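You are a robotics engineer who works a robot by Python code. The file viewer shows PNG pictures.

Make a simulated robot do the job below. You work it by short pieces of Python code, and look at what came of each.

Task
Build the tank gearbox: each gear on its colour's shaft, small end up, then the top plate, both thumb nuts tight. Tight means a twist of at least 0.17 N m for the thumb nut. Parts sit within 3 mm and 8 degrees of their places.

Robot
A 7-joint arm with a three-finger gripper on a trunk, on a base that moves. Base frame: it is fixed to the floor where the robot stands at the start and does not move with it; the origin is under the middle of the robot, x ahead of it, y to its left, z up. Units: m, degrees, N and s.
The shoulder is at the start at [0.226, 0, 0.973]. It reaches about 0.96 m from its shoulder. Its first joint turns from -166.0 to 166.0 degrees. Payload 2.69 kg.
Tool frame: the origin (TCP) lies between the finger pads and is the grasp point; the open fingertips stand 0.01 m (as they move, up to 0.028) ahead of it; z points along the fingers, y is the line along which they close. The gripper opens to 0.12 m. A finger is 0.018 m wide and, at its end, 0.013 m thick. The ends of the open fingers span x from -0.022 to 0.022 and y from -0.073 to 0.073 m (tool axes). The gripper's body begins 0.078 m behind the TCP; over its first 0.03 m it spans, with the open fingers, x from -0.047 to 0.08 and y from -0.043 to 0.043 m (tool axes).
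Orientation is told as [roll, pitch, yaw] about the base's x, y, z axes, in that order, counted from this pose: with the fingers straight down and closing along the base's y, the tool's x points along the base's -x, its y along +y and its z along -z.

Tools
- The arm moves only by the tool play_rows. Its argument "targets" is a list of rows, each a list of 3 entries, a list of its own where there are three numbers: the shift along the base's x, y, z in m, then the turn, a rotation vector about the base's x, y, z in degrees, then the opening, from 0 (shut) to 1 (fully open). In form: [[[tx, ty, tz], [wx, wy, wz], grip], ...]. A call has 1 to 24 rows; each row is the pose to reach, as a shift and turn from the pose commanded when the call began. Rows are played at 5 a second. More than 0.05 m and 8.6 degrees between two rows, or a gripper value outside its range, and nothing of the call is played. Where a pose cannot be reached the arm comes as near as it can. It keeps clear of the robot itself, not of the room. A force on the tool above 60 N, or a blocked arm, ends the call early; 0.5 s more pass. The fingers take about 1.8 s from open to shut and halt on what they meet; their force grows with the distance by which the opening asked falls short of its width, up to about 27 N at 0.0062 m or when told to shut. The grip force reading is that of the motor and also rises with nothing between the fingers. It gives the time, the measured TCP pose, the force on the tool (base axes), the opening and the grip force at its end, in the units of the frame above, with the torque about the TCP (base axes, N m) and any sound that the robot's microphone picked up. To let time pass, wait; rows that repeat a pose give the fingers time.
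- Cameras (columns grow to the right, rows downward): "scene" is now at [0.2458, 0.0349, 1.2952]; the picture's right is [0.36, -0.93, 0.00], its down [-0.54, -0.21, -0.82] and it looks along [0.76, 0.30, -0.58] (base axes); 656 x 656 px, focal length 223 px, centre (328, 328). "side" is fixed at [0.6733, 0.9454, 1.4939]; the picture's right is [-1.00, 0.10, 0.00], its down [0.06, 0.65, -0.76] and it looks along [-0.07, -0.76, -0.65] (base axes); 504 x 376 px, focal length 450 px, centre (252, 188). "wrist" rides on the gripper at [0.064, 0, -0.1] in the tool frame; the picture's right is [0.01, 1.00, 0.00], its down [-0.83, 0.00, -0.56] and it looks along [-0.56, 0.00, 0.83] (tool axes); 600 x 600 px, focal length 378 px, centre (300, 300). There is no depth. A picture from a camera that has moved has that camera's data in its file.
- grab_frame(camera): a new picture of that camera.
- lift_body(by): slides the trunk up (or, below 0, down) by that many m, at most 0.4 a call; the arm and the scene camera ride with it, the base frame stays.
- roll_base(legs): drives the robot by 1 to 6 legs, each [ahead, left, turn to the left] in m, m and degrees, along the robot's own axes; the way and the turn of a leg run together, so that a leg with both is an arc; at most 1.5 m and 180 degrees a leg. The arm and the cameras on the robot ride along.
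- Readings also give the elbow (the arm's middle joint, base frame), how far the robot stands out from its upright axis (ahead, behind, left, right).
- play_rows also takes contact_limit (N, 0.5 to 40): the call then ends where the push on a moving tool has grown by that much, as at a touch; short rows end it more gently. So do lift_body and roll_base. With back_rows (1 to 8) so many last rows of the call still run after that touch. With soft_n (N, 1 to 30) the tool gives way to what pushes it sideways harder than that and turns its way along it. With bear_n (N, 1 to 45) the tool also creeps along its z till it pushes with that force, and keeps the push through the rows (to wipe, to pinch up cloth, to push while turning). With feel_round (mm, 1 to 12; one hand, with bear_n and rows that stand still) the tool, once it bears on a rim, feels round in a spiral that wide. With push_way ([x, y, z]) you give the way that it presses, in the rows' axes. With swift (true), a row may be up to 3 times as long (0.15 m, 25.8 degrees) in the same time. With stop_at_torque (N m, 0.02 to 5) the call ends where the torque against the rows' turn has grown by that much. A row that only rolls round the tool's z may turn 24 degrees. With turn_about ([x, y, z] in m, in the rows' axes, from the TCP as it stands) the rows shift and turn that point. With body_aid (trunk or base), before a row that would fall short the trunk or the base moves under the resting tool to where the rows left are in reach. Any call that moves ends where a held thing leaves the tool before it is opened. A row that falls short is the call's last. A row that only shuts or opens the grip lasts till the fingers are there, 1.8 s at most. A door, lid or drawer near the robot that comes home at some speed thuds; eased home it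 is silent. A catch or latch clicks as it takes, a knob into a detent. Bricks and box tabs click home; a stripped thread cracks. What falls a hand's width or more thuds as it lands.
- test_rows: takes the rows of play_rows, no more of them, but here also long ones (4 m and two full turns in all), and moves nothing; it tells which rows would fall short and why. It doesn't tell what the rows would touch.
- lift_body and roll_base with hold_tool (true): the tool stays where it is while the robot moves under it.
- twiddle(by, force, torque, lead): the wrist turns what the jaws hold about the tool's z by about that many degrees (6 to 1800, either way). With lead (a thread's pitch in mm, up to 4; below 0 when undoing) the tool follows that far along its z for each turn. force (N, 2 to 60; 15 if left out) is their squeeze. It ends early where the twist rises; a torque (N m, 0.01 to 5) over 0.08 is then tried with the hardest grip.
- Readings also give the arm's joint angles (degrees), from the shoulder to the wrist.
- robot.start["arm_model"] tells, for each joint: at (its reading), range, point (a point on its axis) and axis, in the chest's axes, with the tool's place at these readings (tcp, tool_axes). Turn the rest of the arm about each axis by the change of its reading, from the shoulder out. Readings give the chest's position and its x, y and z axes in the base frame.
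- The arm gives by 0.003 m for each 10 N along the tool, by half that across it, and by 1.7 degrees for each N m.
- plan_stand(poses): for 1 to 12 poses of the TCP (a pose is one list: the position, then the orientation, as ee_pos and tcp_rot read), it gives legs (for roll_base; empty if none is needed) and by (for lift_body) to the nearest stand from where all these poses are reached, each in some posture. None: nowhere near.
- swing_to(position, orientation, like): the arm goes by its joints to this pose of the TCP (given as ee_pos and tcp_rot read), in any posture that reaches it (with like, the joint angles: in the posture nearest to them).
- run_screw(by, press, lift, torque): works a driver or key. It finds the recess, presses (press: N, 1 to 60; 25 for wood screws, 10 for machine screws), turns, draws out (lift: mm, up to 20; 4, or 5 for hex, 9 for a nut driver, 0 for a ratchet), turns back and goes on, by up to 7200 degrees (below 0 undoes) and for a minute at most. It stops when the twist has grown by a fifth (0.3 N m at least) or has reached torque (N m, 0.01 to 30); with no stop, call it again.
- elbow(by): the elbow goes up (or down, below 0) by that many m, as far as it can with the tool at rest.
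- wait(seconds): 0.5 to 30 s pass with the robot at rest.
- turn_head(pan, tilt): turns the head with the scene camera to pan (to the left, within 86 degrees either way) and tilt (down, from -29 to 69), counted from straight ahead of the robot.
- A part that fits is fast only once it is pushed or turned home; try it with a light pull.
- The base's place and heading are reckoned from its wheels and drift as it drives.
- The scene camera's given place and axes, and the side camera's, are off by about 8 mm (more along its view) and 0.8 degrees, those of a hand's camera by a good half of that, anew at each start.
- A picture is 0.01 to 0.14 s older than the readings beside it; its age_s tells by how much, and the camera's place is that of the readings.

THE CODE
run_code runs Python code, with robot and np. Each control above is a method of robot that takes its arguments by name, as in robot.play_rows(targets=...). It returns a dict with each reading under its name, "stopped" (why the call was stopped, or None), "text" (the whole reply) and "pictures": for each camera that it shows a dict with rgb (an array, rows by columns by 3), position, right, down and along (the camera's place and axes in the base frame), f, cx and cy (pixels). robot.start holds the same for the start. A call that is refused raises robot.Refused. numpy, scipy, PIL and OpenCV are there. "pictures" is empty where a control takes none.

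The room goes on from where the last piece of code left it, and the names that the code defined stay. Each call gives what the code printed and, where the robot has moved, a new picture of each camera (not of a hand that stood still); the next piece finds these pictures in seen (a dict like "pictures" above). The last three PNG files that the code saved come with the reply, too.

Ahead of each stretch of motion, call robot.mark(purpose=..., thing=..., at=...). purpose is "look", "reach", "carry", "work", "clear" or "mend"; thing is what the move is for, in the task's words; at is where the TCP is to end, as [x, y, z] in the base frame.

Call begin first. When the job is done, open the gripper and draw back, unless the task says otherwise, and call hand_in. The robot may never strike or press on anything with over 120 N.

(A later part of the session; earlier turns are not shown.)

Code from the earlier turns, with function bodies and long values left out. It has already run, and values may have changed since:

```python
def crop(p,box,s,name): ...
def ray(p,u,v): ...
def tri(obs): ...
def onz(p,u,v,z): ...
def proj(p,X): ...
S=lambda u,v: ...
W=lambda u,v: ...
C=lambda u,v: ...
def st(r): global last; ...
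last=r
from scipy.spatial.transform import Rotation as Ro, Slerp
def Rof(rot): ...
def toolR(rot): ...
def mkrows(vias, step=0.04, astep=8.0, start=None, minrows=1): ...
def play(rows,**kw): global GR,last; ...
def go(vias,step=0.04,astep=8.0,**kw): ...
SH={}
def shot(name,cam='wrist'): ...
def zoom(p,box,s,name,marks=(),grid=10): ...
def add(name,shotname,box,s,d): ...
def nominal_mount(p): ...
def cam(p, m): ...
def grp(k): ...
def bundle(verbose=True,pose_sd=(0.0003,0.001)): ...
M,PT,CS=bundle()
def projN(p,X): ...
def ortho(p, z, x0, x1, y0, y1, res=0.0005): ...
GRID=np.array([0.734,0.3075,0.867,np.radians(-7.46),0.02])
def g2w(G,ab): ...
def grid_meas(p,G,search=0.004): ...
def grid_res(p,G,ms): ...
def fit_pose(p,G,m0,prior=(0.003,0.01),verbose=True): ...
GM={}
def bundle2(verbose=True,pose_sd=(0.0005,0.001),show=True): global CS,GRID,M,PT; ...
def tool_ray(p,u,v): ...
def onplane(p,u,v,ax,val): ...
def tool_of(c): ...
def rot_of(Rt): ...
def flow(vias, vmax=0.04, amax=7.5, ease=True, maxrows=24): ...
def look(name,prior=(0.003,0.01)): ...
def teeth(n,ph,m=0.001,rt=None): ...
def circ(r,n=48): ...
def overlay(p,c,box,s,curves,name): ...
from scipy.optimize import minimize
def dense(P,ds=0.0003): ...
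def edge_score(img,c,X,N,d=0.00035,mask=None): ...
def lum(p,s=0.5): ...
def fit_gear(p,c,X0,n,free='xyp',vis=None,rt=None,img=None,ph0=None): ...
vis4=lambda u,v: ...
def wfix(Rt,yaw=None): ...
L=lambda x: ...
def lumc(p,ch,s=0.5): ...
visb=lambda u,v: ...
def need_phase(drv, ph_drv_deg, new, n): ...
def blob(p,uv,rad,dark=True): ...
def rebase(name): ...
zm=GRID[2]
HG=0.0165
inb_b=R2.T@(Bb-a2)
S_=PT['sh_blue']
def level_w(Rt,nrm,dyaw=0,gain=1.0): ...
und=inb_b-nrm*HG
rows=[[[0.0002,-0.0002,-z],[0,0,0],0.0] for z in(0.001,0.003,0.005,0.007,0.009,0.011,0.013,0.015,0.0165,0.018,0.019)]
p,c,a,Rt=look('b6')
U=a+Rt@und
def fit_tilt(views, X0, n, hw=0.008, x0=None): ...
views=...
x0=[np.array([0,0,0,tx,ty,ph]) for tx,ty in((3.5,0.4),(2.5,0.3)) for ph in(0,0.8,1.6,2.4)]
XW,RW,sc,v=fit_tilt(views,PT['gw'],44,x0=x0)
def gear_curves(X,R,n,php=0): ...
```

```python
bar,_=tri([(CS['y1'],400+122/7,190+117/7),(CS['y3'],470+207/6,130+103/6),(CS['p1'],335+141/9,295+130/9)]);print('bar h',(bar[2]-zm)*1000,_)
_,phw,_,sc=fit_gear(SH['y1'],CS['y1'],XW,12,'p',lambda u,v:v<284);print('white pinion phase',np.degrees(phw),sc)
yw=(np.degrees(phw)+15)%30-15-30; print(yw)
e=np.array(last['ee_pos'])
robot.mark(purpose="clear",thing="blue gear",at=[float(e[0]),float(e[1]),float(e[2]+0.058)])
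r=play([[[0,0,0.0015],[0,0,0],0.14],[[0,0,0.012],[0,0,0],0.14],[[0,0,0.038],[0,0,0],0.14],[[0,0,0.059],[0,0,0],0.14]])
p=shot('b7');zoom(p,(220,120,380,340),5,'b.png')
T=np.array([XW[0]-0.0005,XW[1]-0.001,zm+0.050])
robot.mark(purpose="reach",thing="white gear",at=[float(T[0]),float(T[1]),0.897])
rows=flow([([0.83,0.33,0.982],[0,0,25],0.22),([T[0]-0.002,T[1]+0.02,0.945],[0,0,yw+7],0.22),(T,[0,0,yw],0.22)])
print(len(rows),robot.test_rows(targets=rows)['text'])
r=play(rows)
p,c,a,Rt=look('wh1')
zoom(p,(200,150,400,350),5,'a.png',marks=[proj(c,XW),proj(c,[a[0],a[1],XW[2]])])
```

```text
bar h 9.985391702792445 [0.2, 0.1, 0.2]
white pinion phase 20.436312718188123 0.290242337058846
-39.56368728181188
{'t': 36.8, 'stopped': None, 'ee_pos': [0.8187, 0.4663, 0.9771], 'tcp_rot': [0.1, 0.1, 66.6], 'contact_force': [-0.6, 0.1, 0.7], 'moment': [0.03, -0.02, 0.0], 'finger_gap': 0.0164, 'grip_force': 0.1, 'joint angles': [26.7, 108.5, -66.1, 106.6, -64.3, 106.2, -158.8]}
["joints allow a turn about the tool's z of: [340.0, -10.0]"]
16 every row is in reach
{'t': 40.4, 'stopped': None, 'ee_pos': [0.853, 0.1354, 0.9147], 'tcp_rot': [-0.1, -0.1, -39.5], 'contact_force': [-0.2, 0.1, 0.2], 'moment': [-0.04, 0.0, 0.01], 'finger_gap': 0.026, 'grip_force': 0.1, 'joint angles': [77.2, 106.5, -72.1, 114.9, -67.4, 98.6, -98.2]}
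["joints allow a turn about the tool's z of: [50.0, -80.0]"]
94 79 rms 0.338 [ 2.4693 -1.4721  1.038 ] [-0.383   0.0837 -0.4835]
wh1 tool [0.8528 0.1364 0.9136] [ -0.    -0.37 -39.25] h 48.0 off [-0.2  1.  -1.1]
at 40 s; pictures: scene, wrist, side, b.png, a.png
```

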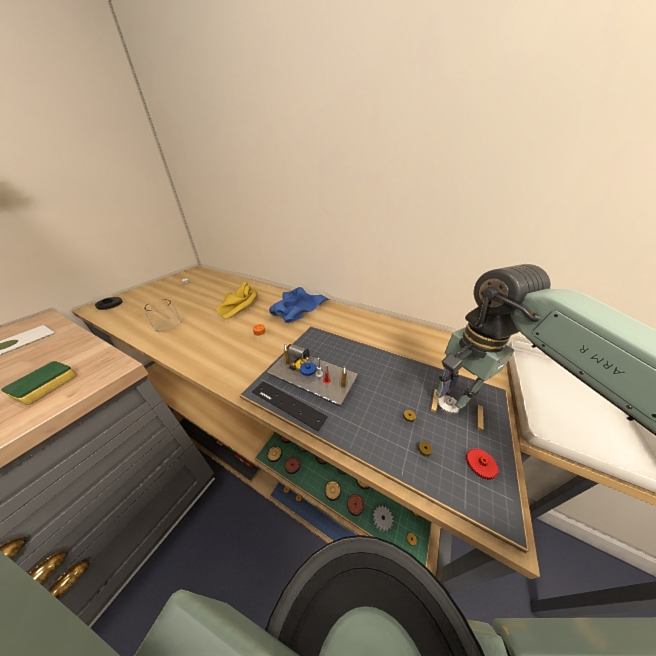

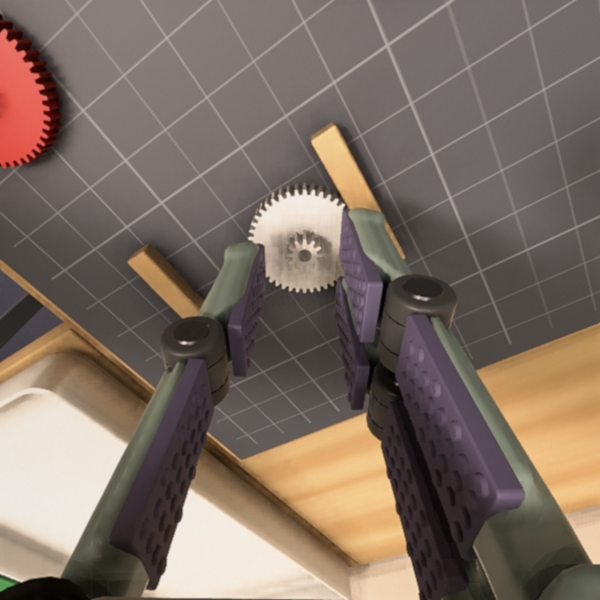

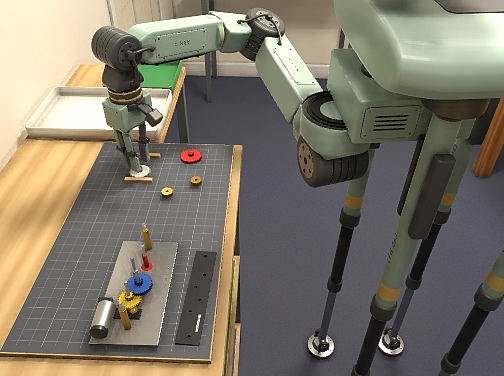

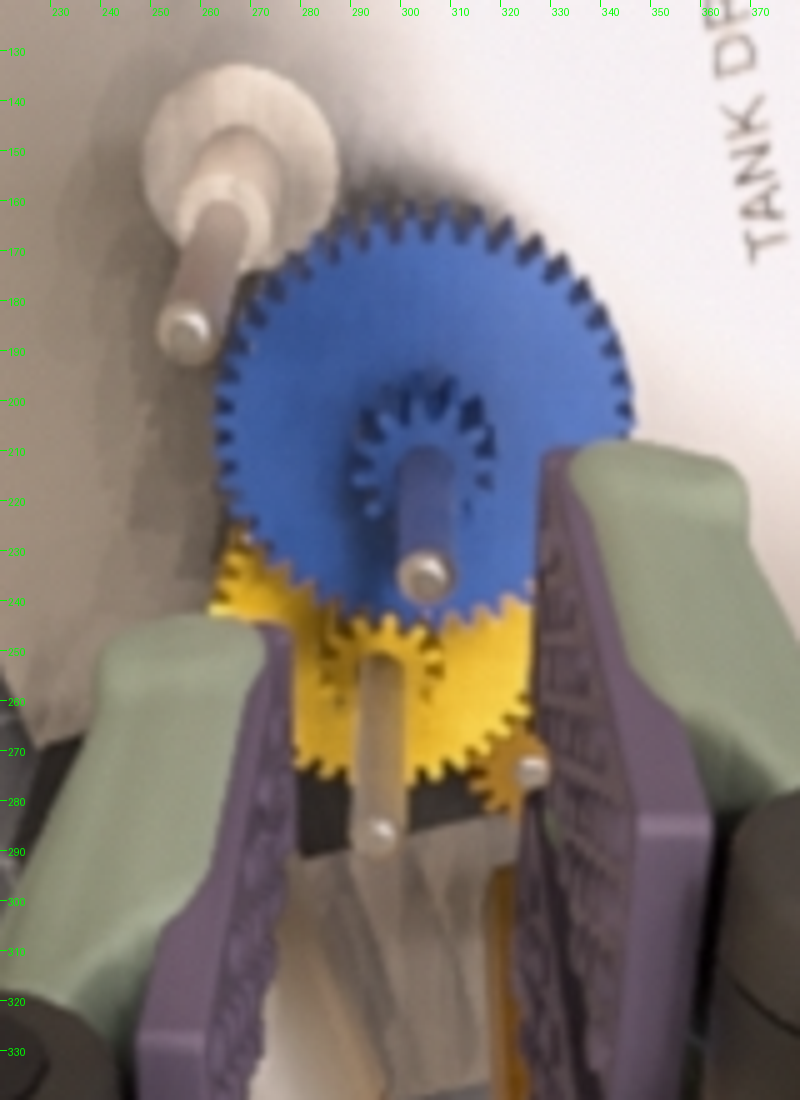

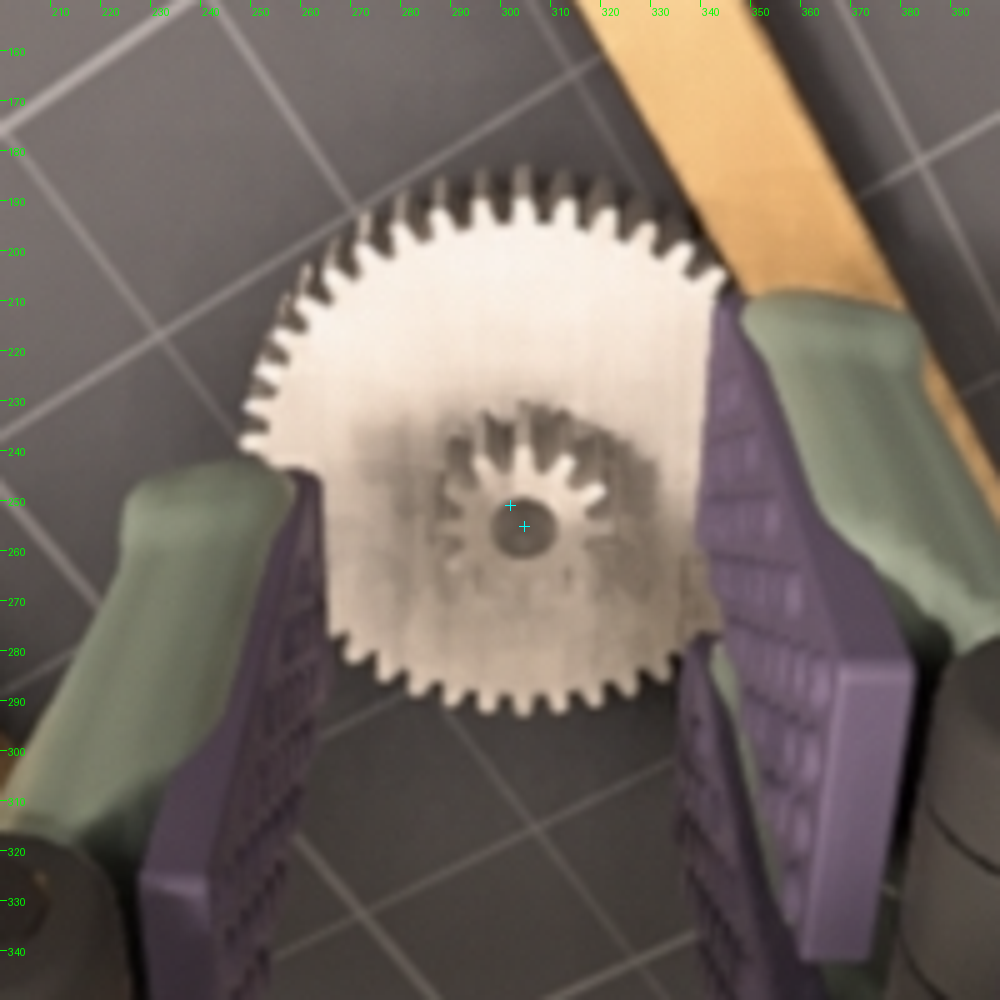

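```python
Wb=onz(c,200+524/5,150+527/5,zm+HG);print(Wb)
w,Rn=wfix(Rt);w=w*0.6
d=Wb-(a+Rn@np.array([-0.0012,0.0005,0.0167]));print(d,w)
r=play([[L([d[0],d[1],d[2]*0.55]),L(w),0.2],[L([d[0],d[1],d[2]*0.9]),L(w),0.17],[L(d),L(w),0.15],[L(d),L(w),0.0]])
p,c,a,Rt=look('wh2')
zoom(p,(230,180,370,320),7,'a.png',marks=[proj(c,Wb)])
m,GM['b7']=fit_pose(SH['b7'],GRID,M);c7=cam(SH['b7'],m)
Bp=np.r_[PT['sh_blue'][:2],zm+0.0228+HG]
Xp,phbp,dr,sc=fit_gear(SH['b7'],c7,Bp,12,'xyp',lambda u,v:v<218,img=lumc(SH['b7'],2));print('bpin',Xp-Bp,np.degrees(phbp),sc)
Xq,phbw,dr,sc=fit_gear(SH['b7'],c7,Bp-[0,0,0.0085],40,'zpr',lambda u,v:(v<208),img=lumc(SH['b7'],2));print('bwheel',(Xq[2]-zm)*1000,np.degrees(phbw),sc)
overlay(SH['b7'],c7,(255,150,355,260),8,[(teeth(12,phbp)+Xp,(255,0,0)),(teeth(40,phbw)+Xq,(255,255,0))],'b.png')
```

```text
[0.8551 0.1359 0.8821]
[ 0.0011 -0.0002 -0.0148] [0.1444 0.1725 0.    ]
{'t': 42.0, 'stopped': None, 'ee_pos': [0.8543, 0.134, 0.9004], 'tcp_rot': [0.0, 0.2, -39.6], 'contact_force': [-0.3, 0.0, 1.0], 'moment': [0.0, 0.01, 0.01], 'finger_gap': 0.0086, 'grip_force': 27.0, 'joint angles': [77.1, 105.4, -73.6, 115.5, -68.8, 97.6, -98.2]}
["joints allow a turn about the tool's z of: [60.0, -80.0]"]
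84 67 rms 0.297 [ 2.7889 -0.4418  0.6556] [-0.29    0.0826 -0.5596]
wh2 tool [0.8546 0.1358 0.8994] [  0.07   0.08 -39.21] h 33.8 off [ 0.3  1.8 -1. ]
85 85 rms 0.252 [ 1.8805 -0.0596  0.0041] [-0.1112 -0.337  -0.6535]
bpin [-0.      0.0002  0.    ] 14.331571031695646 0.1751802932344154
bwheel 30.816336798877188 8.315768642562977 0.17142890841217437
at 42 s; pictures: scene, wrist, side, a.png, b.png
```

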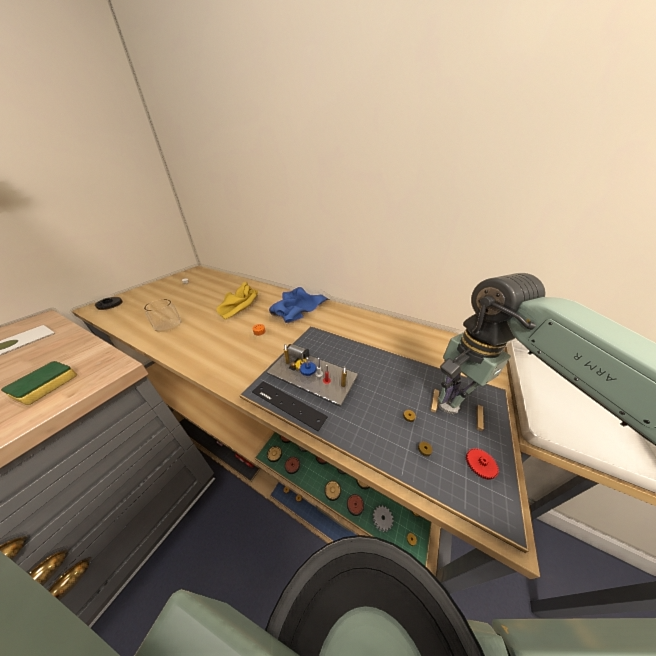

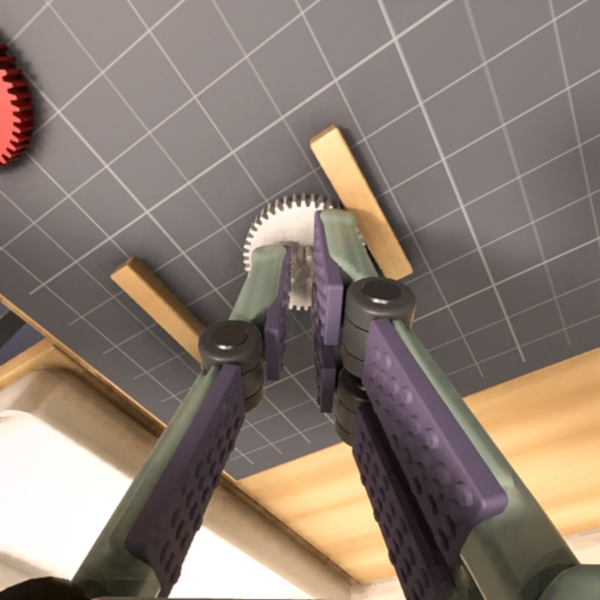

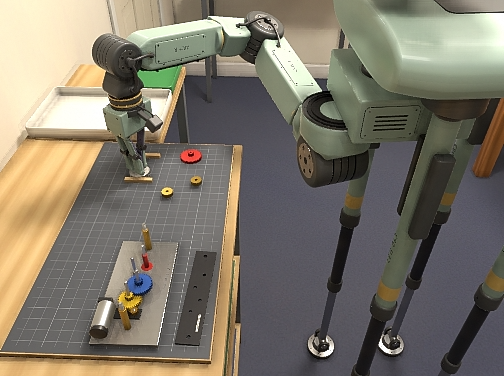

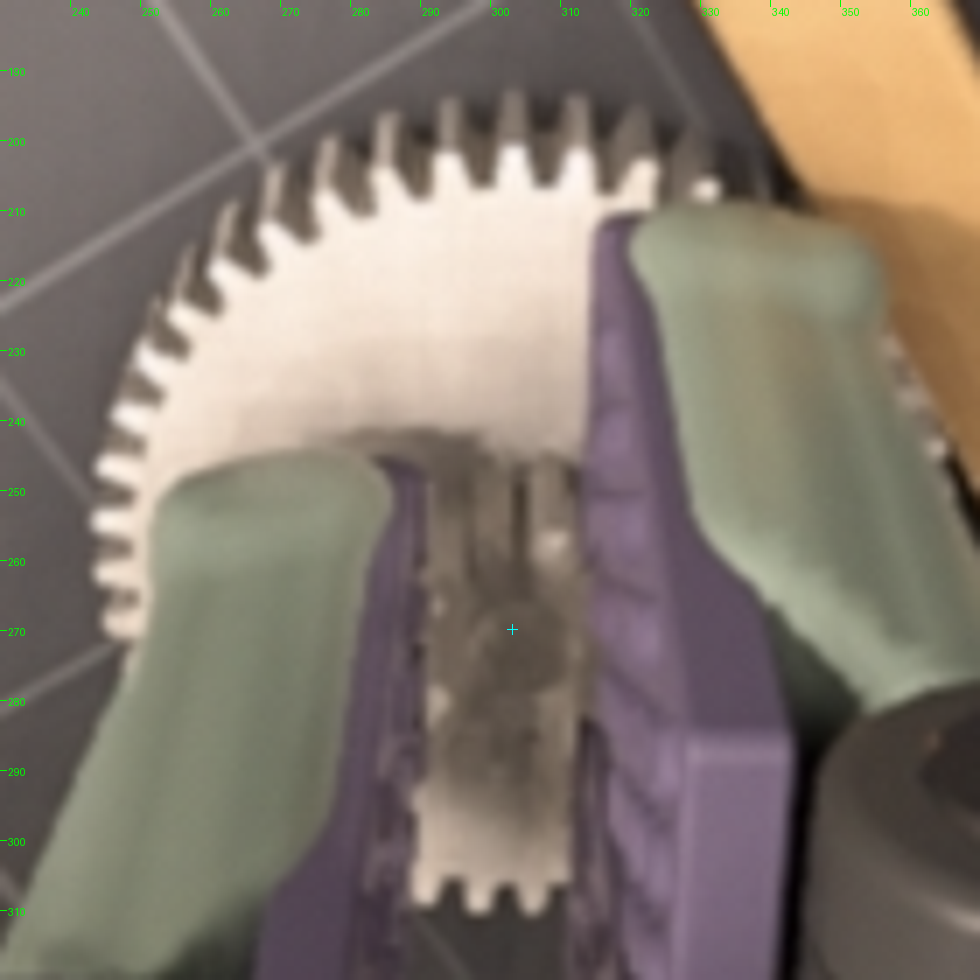

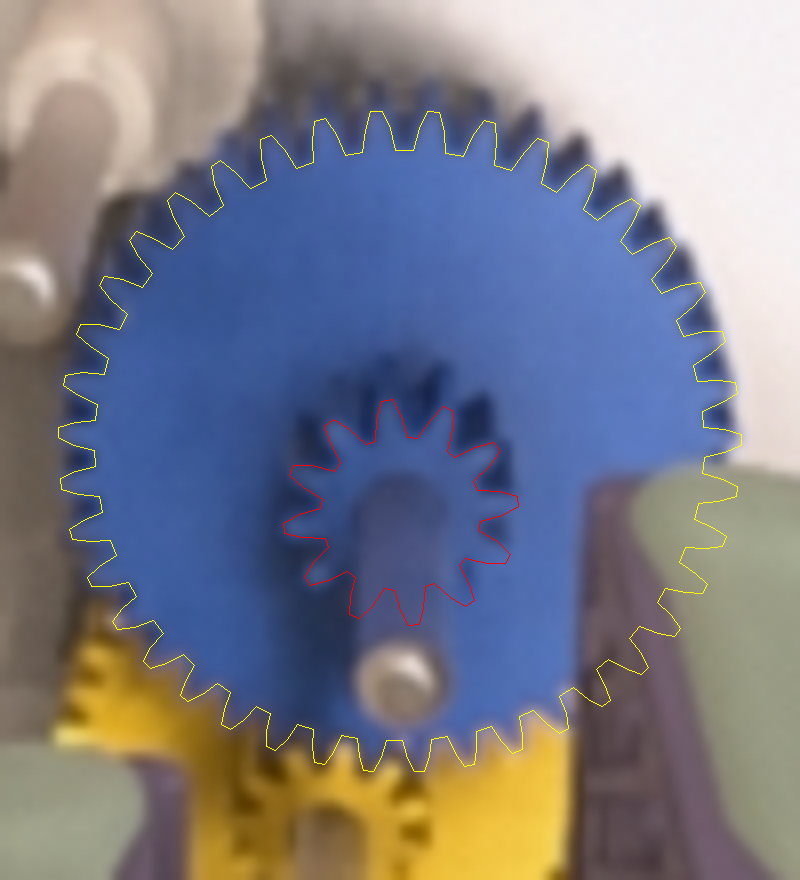

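```python
visw=lambda u,v:((u<312)&(v<243))|((u>291)&(u<310)&(v>295))|((u<250)&(v<272))
Wb=onz(c,305.0,272.3,zm+HG)
Xw,phw,dr,sc=fit_gear(p,c,np.r_[Wb[:2],zm+0.008],44,'xypr',visw);print(Wb,Xw,np.degrees(phw),dr,sc)
overlay(p,c,(235,185,365,320),7,[(teeth(44,phw)+Xw,(255,0,0)),(teeth(44,phw)+Xw-[0,0,0.008],(0,255,255)),(circ(0.0027)+np.r_[Xw[:2],zm+HG],(0,255,0))],'b.png')
nrm=Rt.T@[0,0,1];und=Rt.T@(np.r_[Xw[:2],zm]-a);inb_w=und+nrm*HG;phrel=np.degrees(phw)-rot_of(Rt)[2];print(und,nrm,phrel)
nw=need_phase(PT['sh_blue'],np.degrees(phbp),PT['sh_white'],44);pw=360/44
yaws=np.array([(nw-phrel)%pw+pw*k for k in range(-16,-8)]);print(nw,yaws)
yaw=float(yaws[np.argmin(abs(yaws+95))])-0.3;Rn=toolR([0,0,yaw]);S_=PT['sh_white']
T=np.array([S_[0],S_[1],S_[2]+0.008])-Rn@und-np.array([0.0015,0.0008,-0.0007])
robot.mark(purpose="carry",thing="white gear",at=[float(T[0]),float(T[1]),0.931])
e=np.array(last['ee_pos'])
rows=flow([(e+[0,0.001,0.035],[0,0,-42],0),([0.845,0.26,0.988],[0,0,-68],0),([T[0]+0.002,T[1]-0.035,0.99],[0,0,yaw+4],0),(T,[0,0,yaw],0)])
print(len(rows),robot.test_rows(targets=rows)['text'])
r=play(rows)
p,c,a,Rt=look('wh3')
print('under',(a+Rt@und-S_)*1000)
overlay(p,c,(220,70,380,330),5,[((teeth(44,np.radians(phrel+rot_of(Rt)[2]))+a+Rt@(und+nrm*0.008)),(255,0,0))]+[(circ(0.0025)+PT[k],(0,255,255)) for k in('sh_yel','sh_blue','sh_white','studL')],'a.png')
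```

```text
[0.8562 0.1358 0.8821] [0.8561 0.1359 0.8736] 3.960723882585585 0.2640573381464624 0.45540416599881806
[-0.0011  0.001   0.0338] [ 0.0014  0.0013 -1.    ] 43.16811176621596
0.7047737619911096 [-124.2815 -116.0997 -107.9179  -99.7361  -91.5542  -83.3724  -75.1906  -67.0088]
11 every row is in reach
{'t': 44.7, 'stopped': None, 'ee_pos': [0.8274, 0.4407, 0.9741], 'tcp_rot': [0.0, 0.1, -92.0], 'contact_force': [-0.4, 0.0, -0.6], 'moment': [-0.01, 0.02, -0.04], 'finger_gap': 0.0086, 'grip_force': 26.8, 'joint angles': [34.3, 115.8, -70.6, 108.2, -59.1, 98.4, -6.9]}
["joints allow a turn about the tool's z of: [180.0, -170.0]"]
183 180 rms 0.265 [ 2.1836 -0.2479  0.672 ] [-0.1892  0.0426 -0.6034]
wh3 tool [0.8272 0.4427 0.9731] [ -0.1    0.16 -91.74] h 107.6 off [-0.2  2.  -1. ]
under [0.8487 1.0724 9.9094]
at 45 s; pictures: scene, wrist, side, b.png, a.png
```

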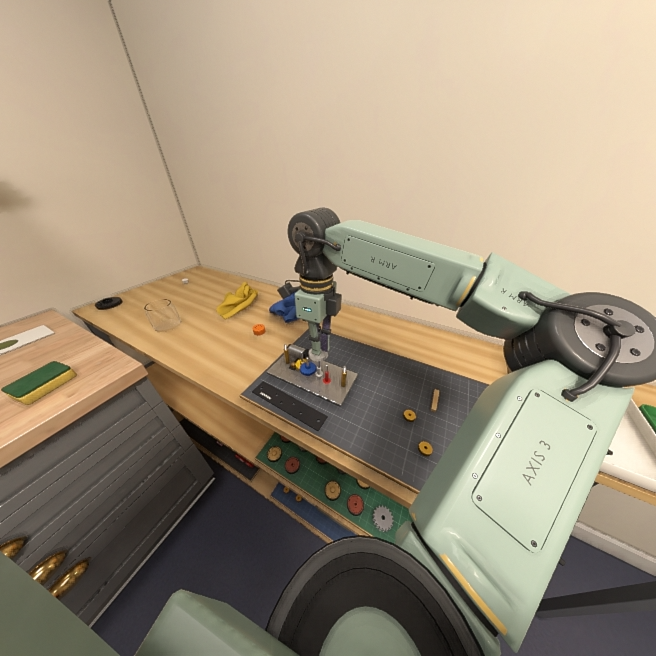

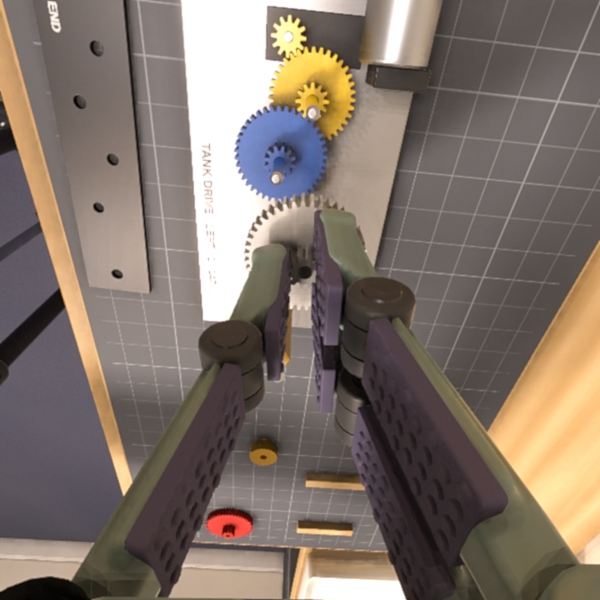

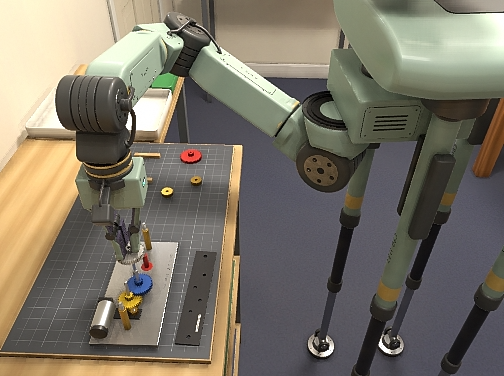

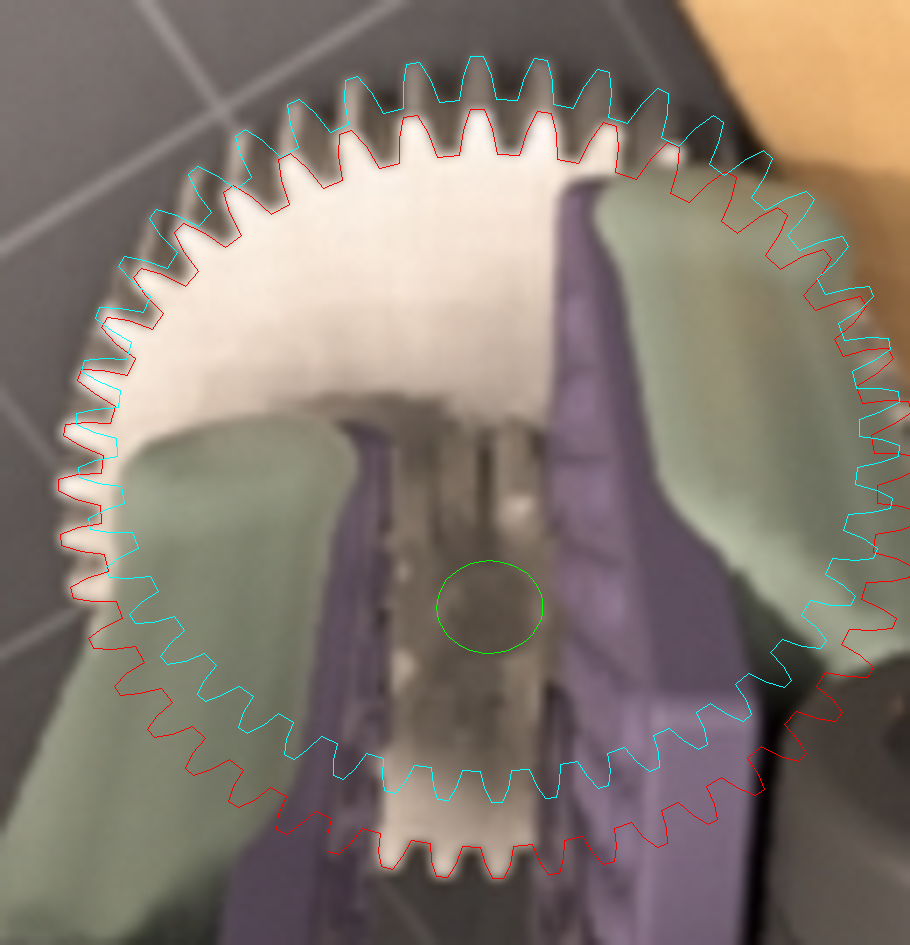

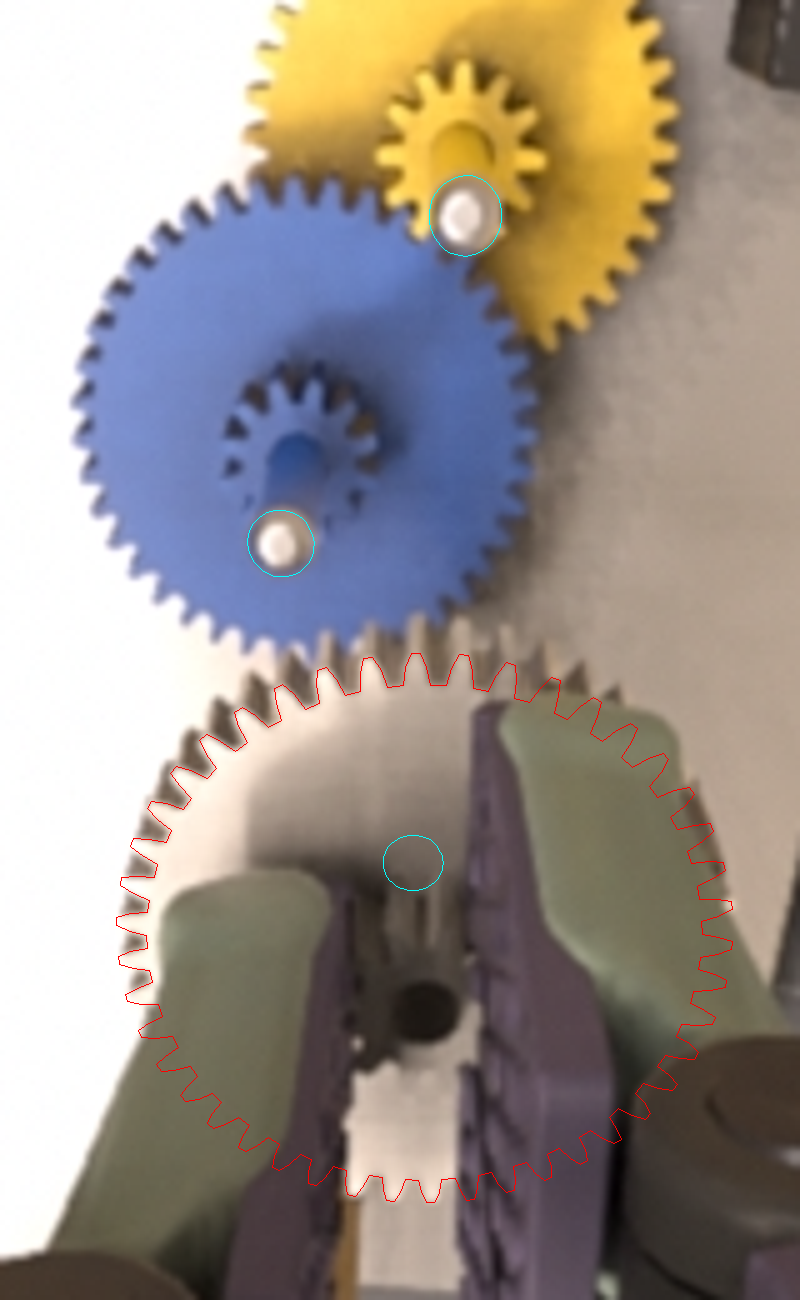

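```python
Xp,ph2,dr,sc=fit_gear(p,c,Bp,12,'xyp',lambda u,v:v<166,img=lumc(p,2));print('bpin',(Xp-Bp)*1000,np.degrees(ph2),sc)
nw=need_phase(PT['sh_blue'],(np.degrees(phbp)+np.degrees(ph2))/2,PT['sh_white'],44)
dy=(nw-phrel-rot_of(Rt)[2]+pw/2)%pw-pw/2
w=level_w(Rt,nrm,dy,0.7);Rn=Ro.from_rotvec(w,degrees=True).as_matrix()@Rt
d=S_-(a+Rn@und);print(d,w)
rows=[[L([d[0],d[1],-z]),L(w),0.0] for z in(0.003,0.006,0.008,0.010,0.012,0.015,0.018,0.021)]
r=play(rows,contact_limit=4)
p,c,a,Rt=look('wh4')
U=a+Rt@und;print('under',(U-S_)*1000,'over mat',(U[2]-zm)*1000)
zoom(p,(230,130,370,320),5,'a.png',marks=[proj(c,PT['sh_white']),proj(c,a+Rt@inb_w)])
```

```text
bpin [ 0.1116 -0.2238  0.    ] 14.914714807162992 0.32755859551661276
[-0.0009 -0.001  -0.0099] [-0.0607 -0.1167  0.1064]
{'t': 46.4, 'stopped': "stopped in row 6: the force on the tool changed by as much as was asked; the commanded pose now lies on the row's line, as far along as the tool got", 'ee_pos': [0.8255, 0.4401, 0.9638], 'tcp_rot': [0.0, 0.2, -91.9], 'contact_force': [0.1, 0.6, 0.3], 'moment': [0.02, -0.04, 0.01], 'finger_gap': 0.0086, 'grip_force': 26.8, 'joint angles': [34.6, 115.1, -71.3, 109.6, -59.8, 97.4, -6.5]}
["joints allow a turn about the tool's z of: [180.0, -170.0]", "stopped in row 6: the force on the tool changed by as much as was asked; the commanded pose now lies on the row's line, as far along as the tool got"]
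184 181 rms 0.285 [ 2.9042  1.0146 -0.4689] [-0.2192 -0.0611 -0.5643]
wh4 tool [0.8255 0.4422 0.9625] [ -0.13   0.21 -91.68] h 96.9 off [ 0.   2.1 -1.3]
under [-0.8689  0.5704 -0.7043] over mat 63.164177727858764
at 46 s; pictures: scene, wrist, side, a.png
```

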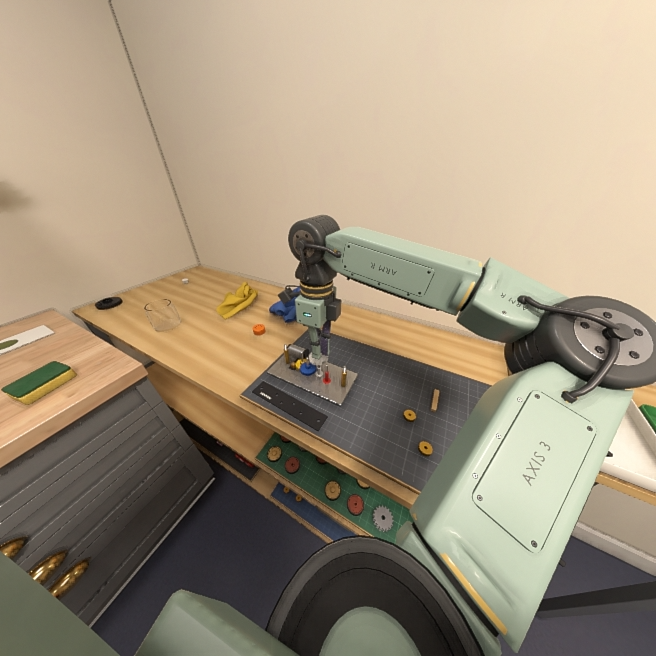

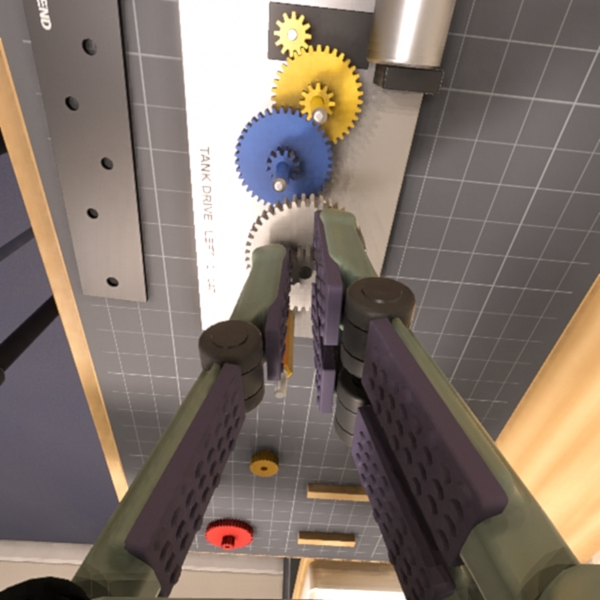

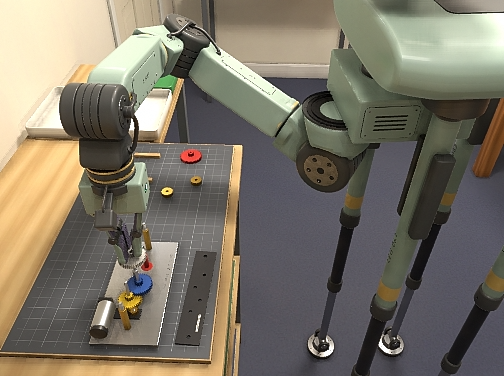

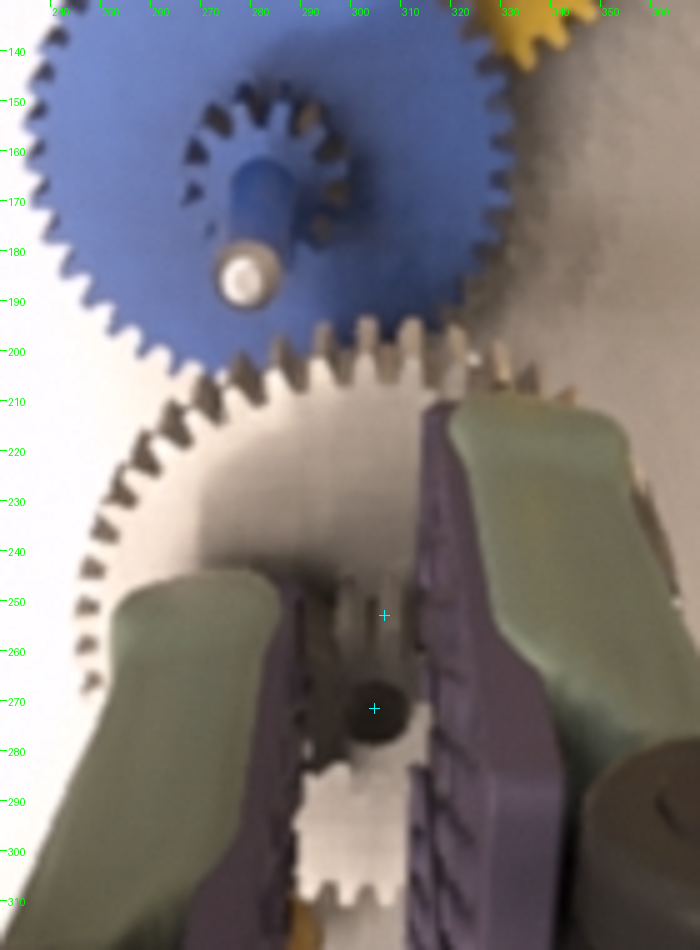

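```python
d=S_-U
rows=[[L([d[0],d[1],-z]),[0,0,0],0.0] for z in(0.0,0.0005,0.0015,0.003,0.005,0.008,0.011,0.014)]
r=play(rows,contact_limit=5)
p,c,a,Rt=look('wh5')
U=a+Rt@und;print('under',(U-S_)*1000,'over mat',(U[2]-zm)*1000)
zoom(p,(230,130,370,320),5,'a.png',marks=[proj(c,PT['sh_white']),proj(c,a+Rt@inb_w)])
```

```text
{'t': 48.4, 'stopped': None, 'ee_pos': [0.8255, 0.4399, 0.9482], 'tcp_rot': [-0.3, 0.2, -91.9], 'contact_force': [-2.8, -0.5, 0.8], 'moment': [0.0, 0.08, 0.01], 'finger_gap': 0.0086, 'grip_force': 26.9, 'joint angles': [34.6, 114.1, -72.6, 110.7, -60.9, 96.3, -6.3]}
["joints allow a turn about the tool's z of: [180.0, -170.0]"]
179 175 rms 0.292 [ 2.5494 -0.3607 -0.5621] [-0.1684 -0.0689 -0.4646]
wh5 tool [0.8265 0.4422 0.9483] [ -0.27   0.14 -91.65] h 82.7 off [1.  2.3 0.1]
under [  0.0545   0.4955 -14.9266] over mat 48.941892745371305
at 48 s; pictures: scene, wrist, side, a.png
```

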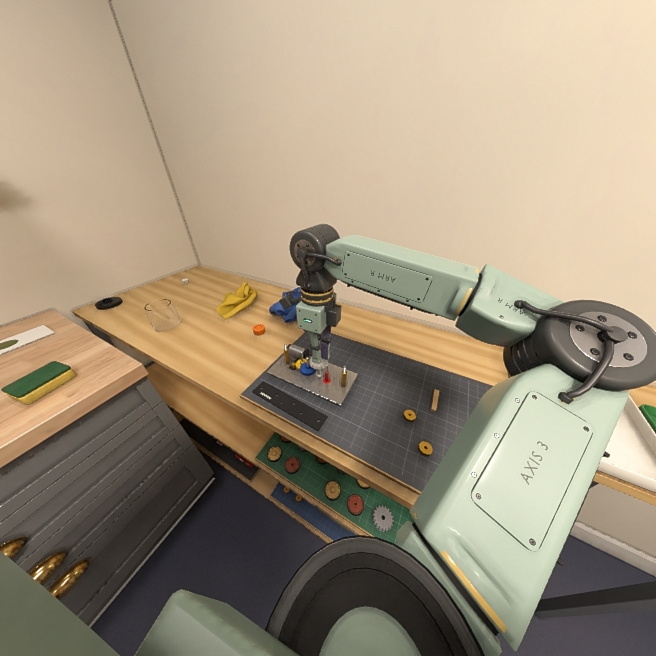

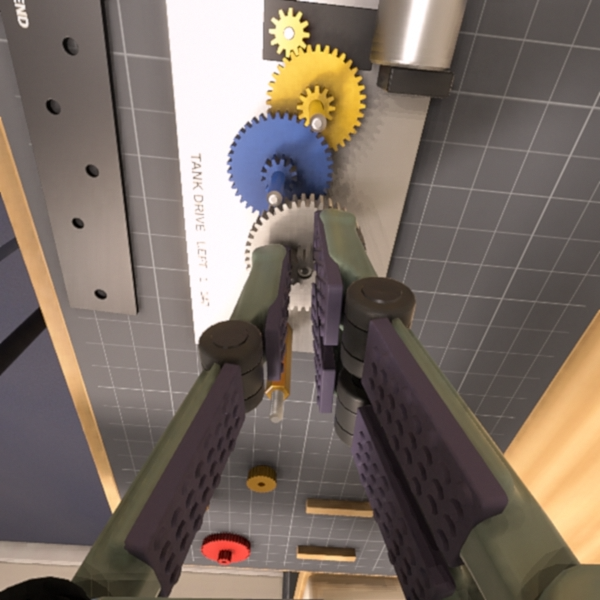

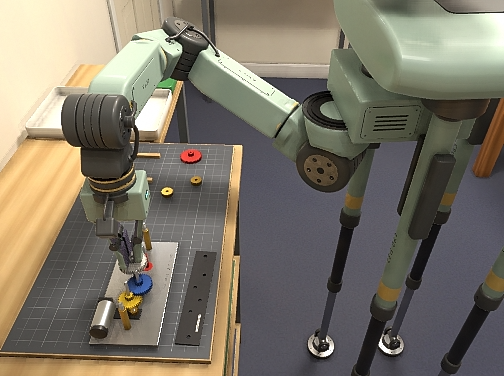

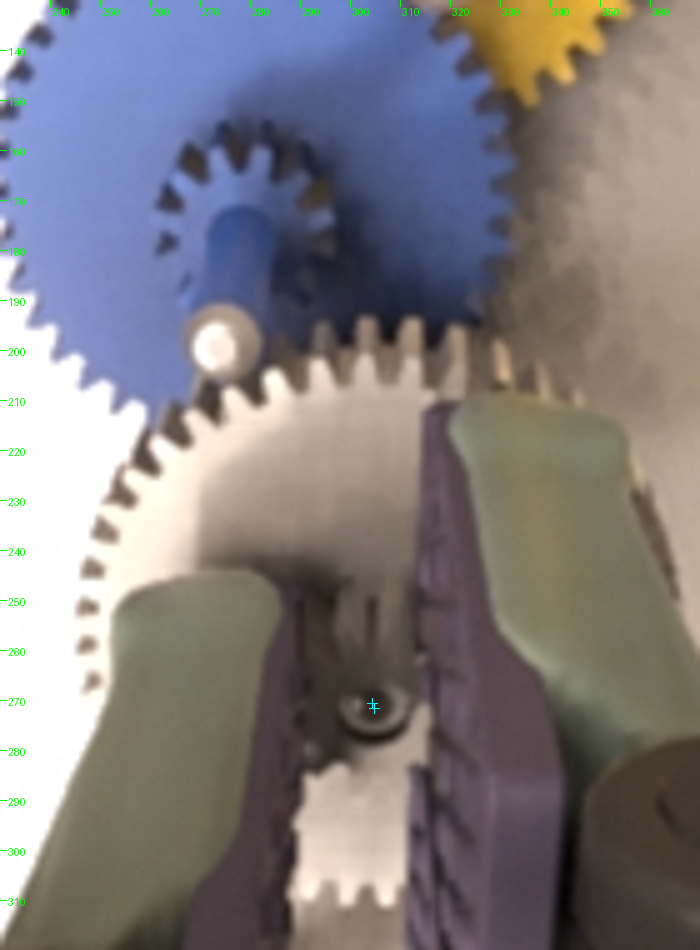

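```python
rows=[[[-0.0004,-0.0001,-z],[0,0,0],0.0] for z in(0.002,0.005,0.008,0.010,0.012,0.014,0.016,0.0175,0.019,0.020)]
r=play(rows,contact_limit=7)
p,c,a,Rt=look('wh6')
U=a+Rt@und;print('under',(U-S_)*1000,'over mat',(U[2]-zm)*1000)
zoom(p,(220,130,370,330),5,'a.png',marks=[proj(c,PT['sh_white']),proj(c,a+Rt@inb_w)])
```

```text
{'t': 51.1, 'stopped': "stopped in row 10: the force on the tool changed by as much as was asked; the commanded pose now lies on the row's line, as far along as the tool got", 'ee_pos': [0.8258, 0.4405, 0.9314], 'tcp_rot': [-0.2, 0.2, -91.9], 'contact_force': [0.6, 0.1, 0.1], 'moment': [-0.02, 0.02, 0.0], 'finger_gap': 0.0086, 'grip_force': 27.1, 'joint angles': [34.9, 113.1, -74.0, 112.4, -62.4, 94.7, -5.7]}
["joints allow a turn about the tool's z of: [180.0, -170.0]", "stopped in row 10: the force on the tool changed by as much as was asked; the commanded pose now lies on the row's line, as far along as the tool got"]
171 163 rms 0.268 [3.8538 1.009  0.5287] [-0.1413  0.0212 -0.5928]
wh6 tool [0.8262 0.4419 0.9314] [ -0.13   0.2  -91.66] h 65.9 off [0.4 1.4 0. ]
under [ -0.2214   0.287  -31.7842] over mat 32.08427095572364
at 51 s; pictures: scene, wrist, side, a.png
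```

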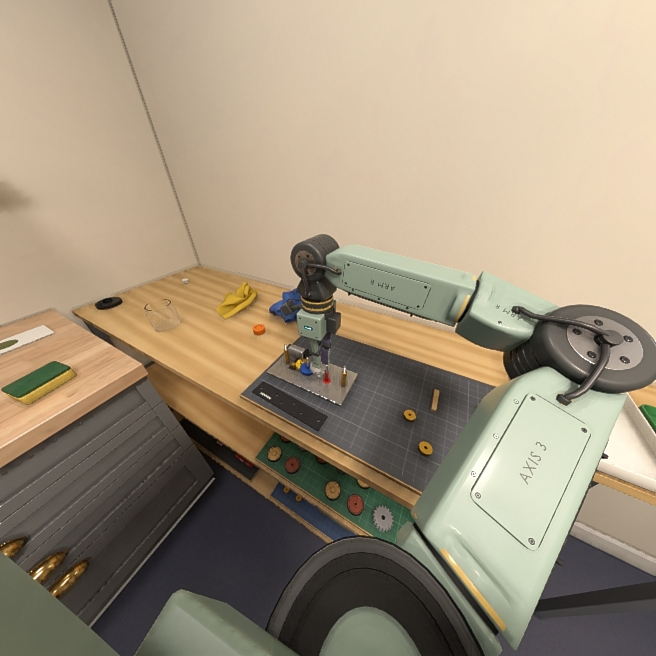

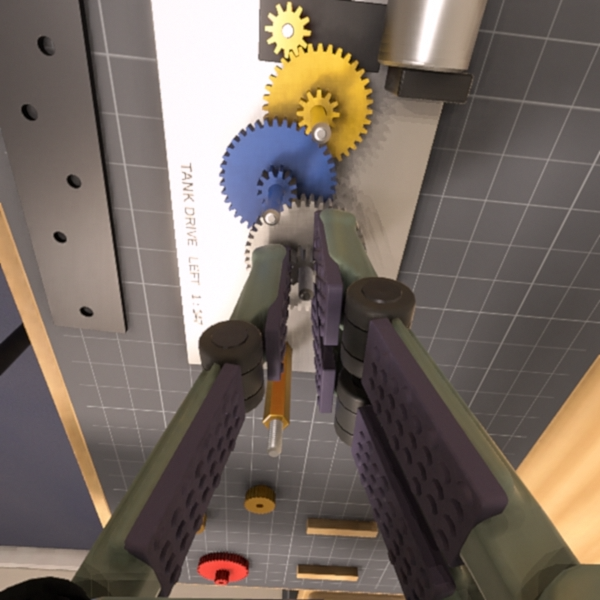

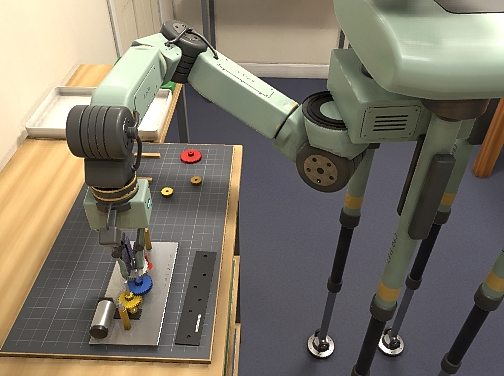

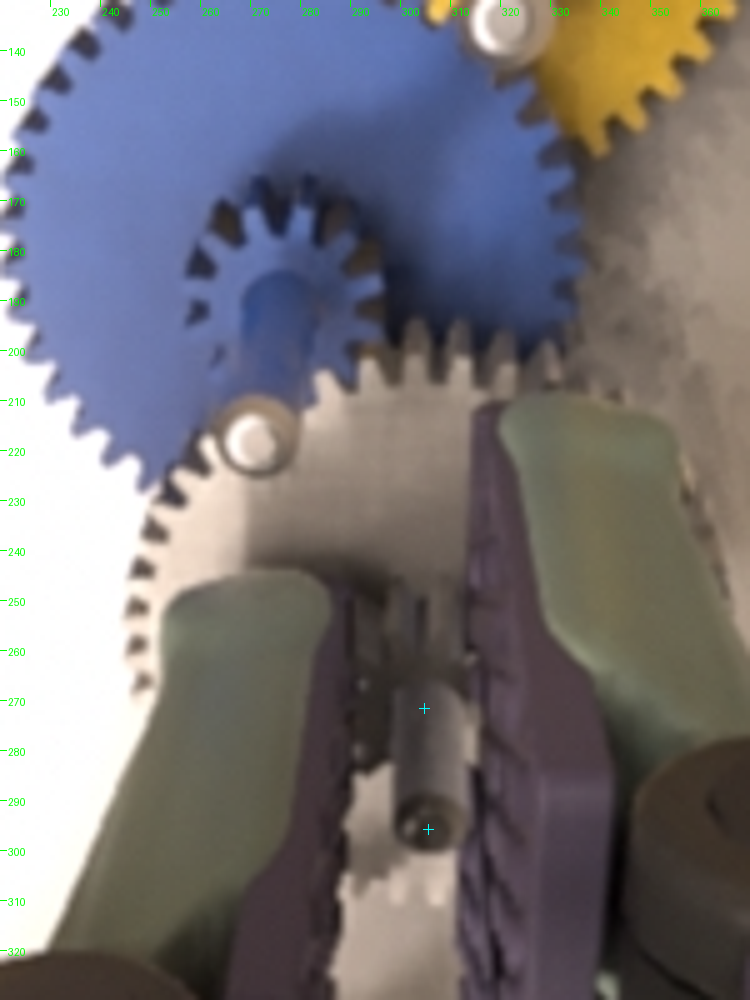

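```python
RG=PT['gr'].copy();RG[2]=zm+HG
e=np.array(last['ee_pos'])
robot.mark(purpose="clear",thing="white gear",at=[float(e[0]),float(e[1]),float(e[2]+0.045)])
r=play([[[0,0,0],[0,0,0],0.15],[[0,0,0.012],[0,0,0],0.15],[[0,0,0.032],[0,0,0],0.15],[[0,0,0.046],[0,0,0],0.15]])
p=shot('wh7');zoom(p,(220,120,380,340),5,'b.png')
T=np.array([RG[0]-0.0008,RG[1],zm+0.050])
robot.mark(purpose="reach",thing="red gear",at=[float(T[0]),float(T[1]),0.897])
rows=flow([([0.795,0.30,0.982],[0,0,-97],0.22),([T[0]+0.005,T[1]+0.022,0.945],[0,0,-102],0.22),(T,[0,0,-103],0.22)])
print(len(rows),robot.test_rows(targets=rows)['text'])
r=play(rows)
p,c,a,Rt=look('r1')
zoom(p,(200,150,400,350),5,'a.png',marks=[proj(c,RG),proj(c,[a[0],a[1],RG[2]])])
```

```text
{'t': 52.5, 'stopped': None, 'ee_pos': [0.8257, 0.439, 0.9782], 'tcp_rot': [0.0, 0.4, -91.4], 'contact_force': [-0.2, -0.1, -0.1], 'moment': [0.01, 0.01, 0.04], 'finger_gap': 0.0175, 'grip_force': 0.0, 'joint angles': [34.5, 115.9, -70.0, 108.0, -58.7, 98.9, -7.6]}
["joints allow a turn about the tool's z of: [180.0, -170.0]"]
11 every row is in reach
{'t': 55.0, 'stopped': None, 'ee_pos': [0.7387, 0.0843, 0.914], 'tcp_rot': [0.1, 0.0, -103.1], 'contact_force': [0.4, 0.7, 0.4], 'moment': [-0.02, 0.03, 0.01], 'finger_gap': 0.0257, 'grip_force': 0.0, 'joint angles': [98.7, 103.4, -63.9, 129.5, -62.8, 100.6, -40.0]}
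["joints allow a turn about the tool's z of: [40.0, -140.0]"]
74 62 rms 0.385 [ 3.2598  0.5499 -0.3456] [-0.061  -0.1299 -0.7375]
r1 tool [0.7403 0.0855 0.9145] [  -0.13    0.17 -102.91] h 49.0 off [1.6 1.2 0.5]
at 55 s; pictures: scene, wrist, side, b.png, a.png
```

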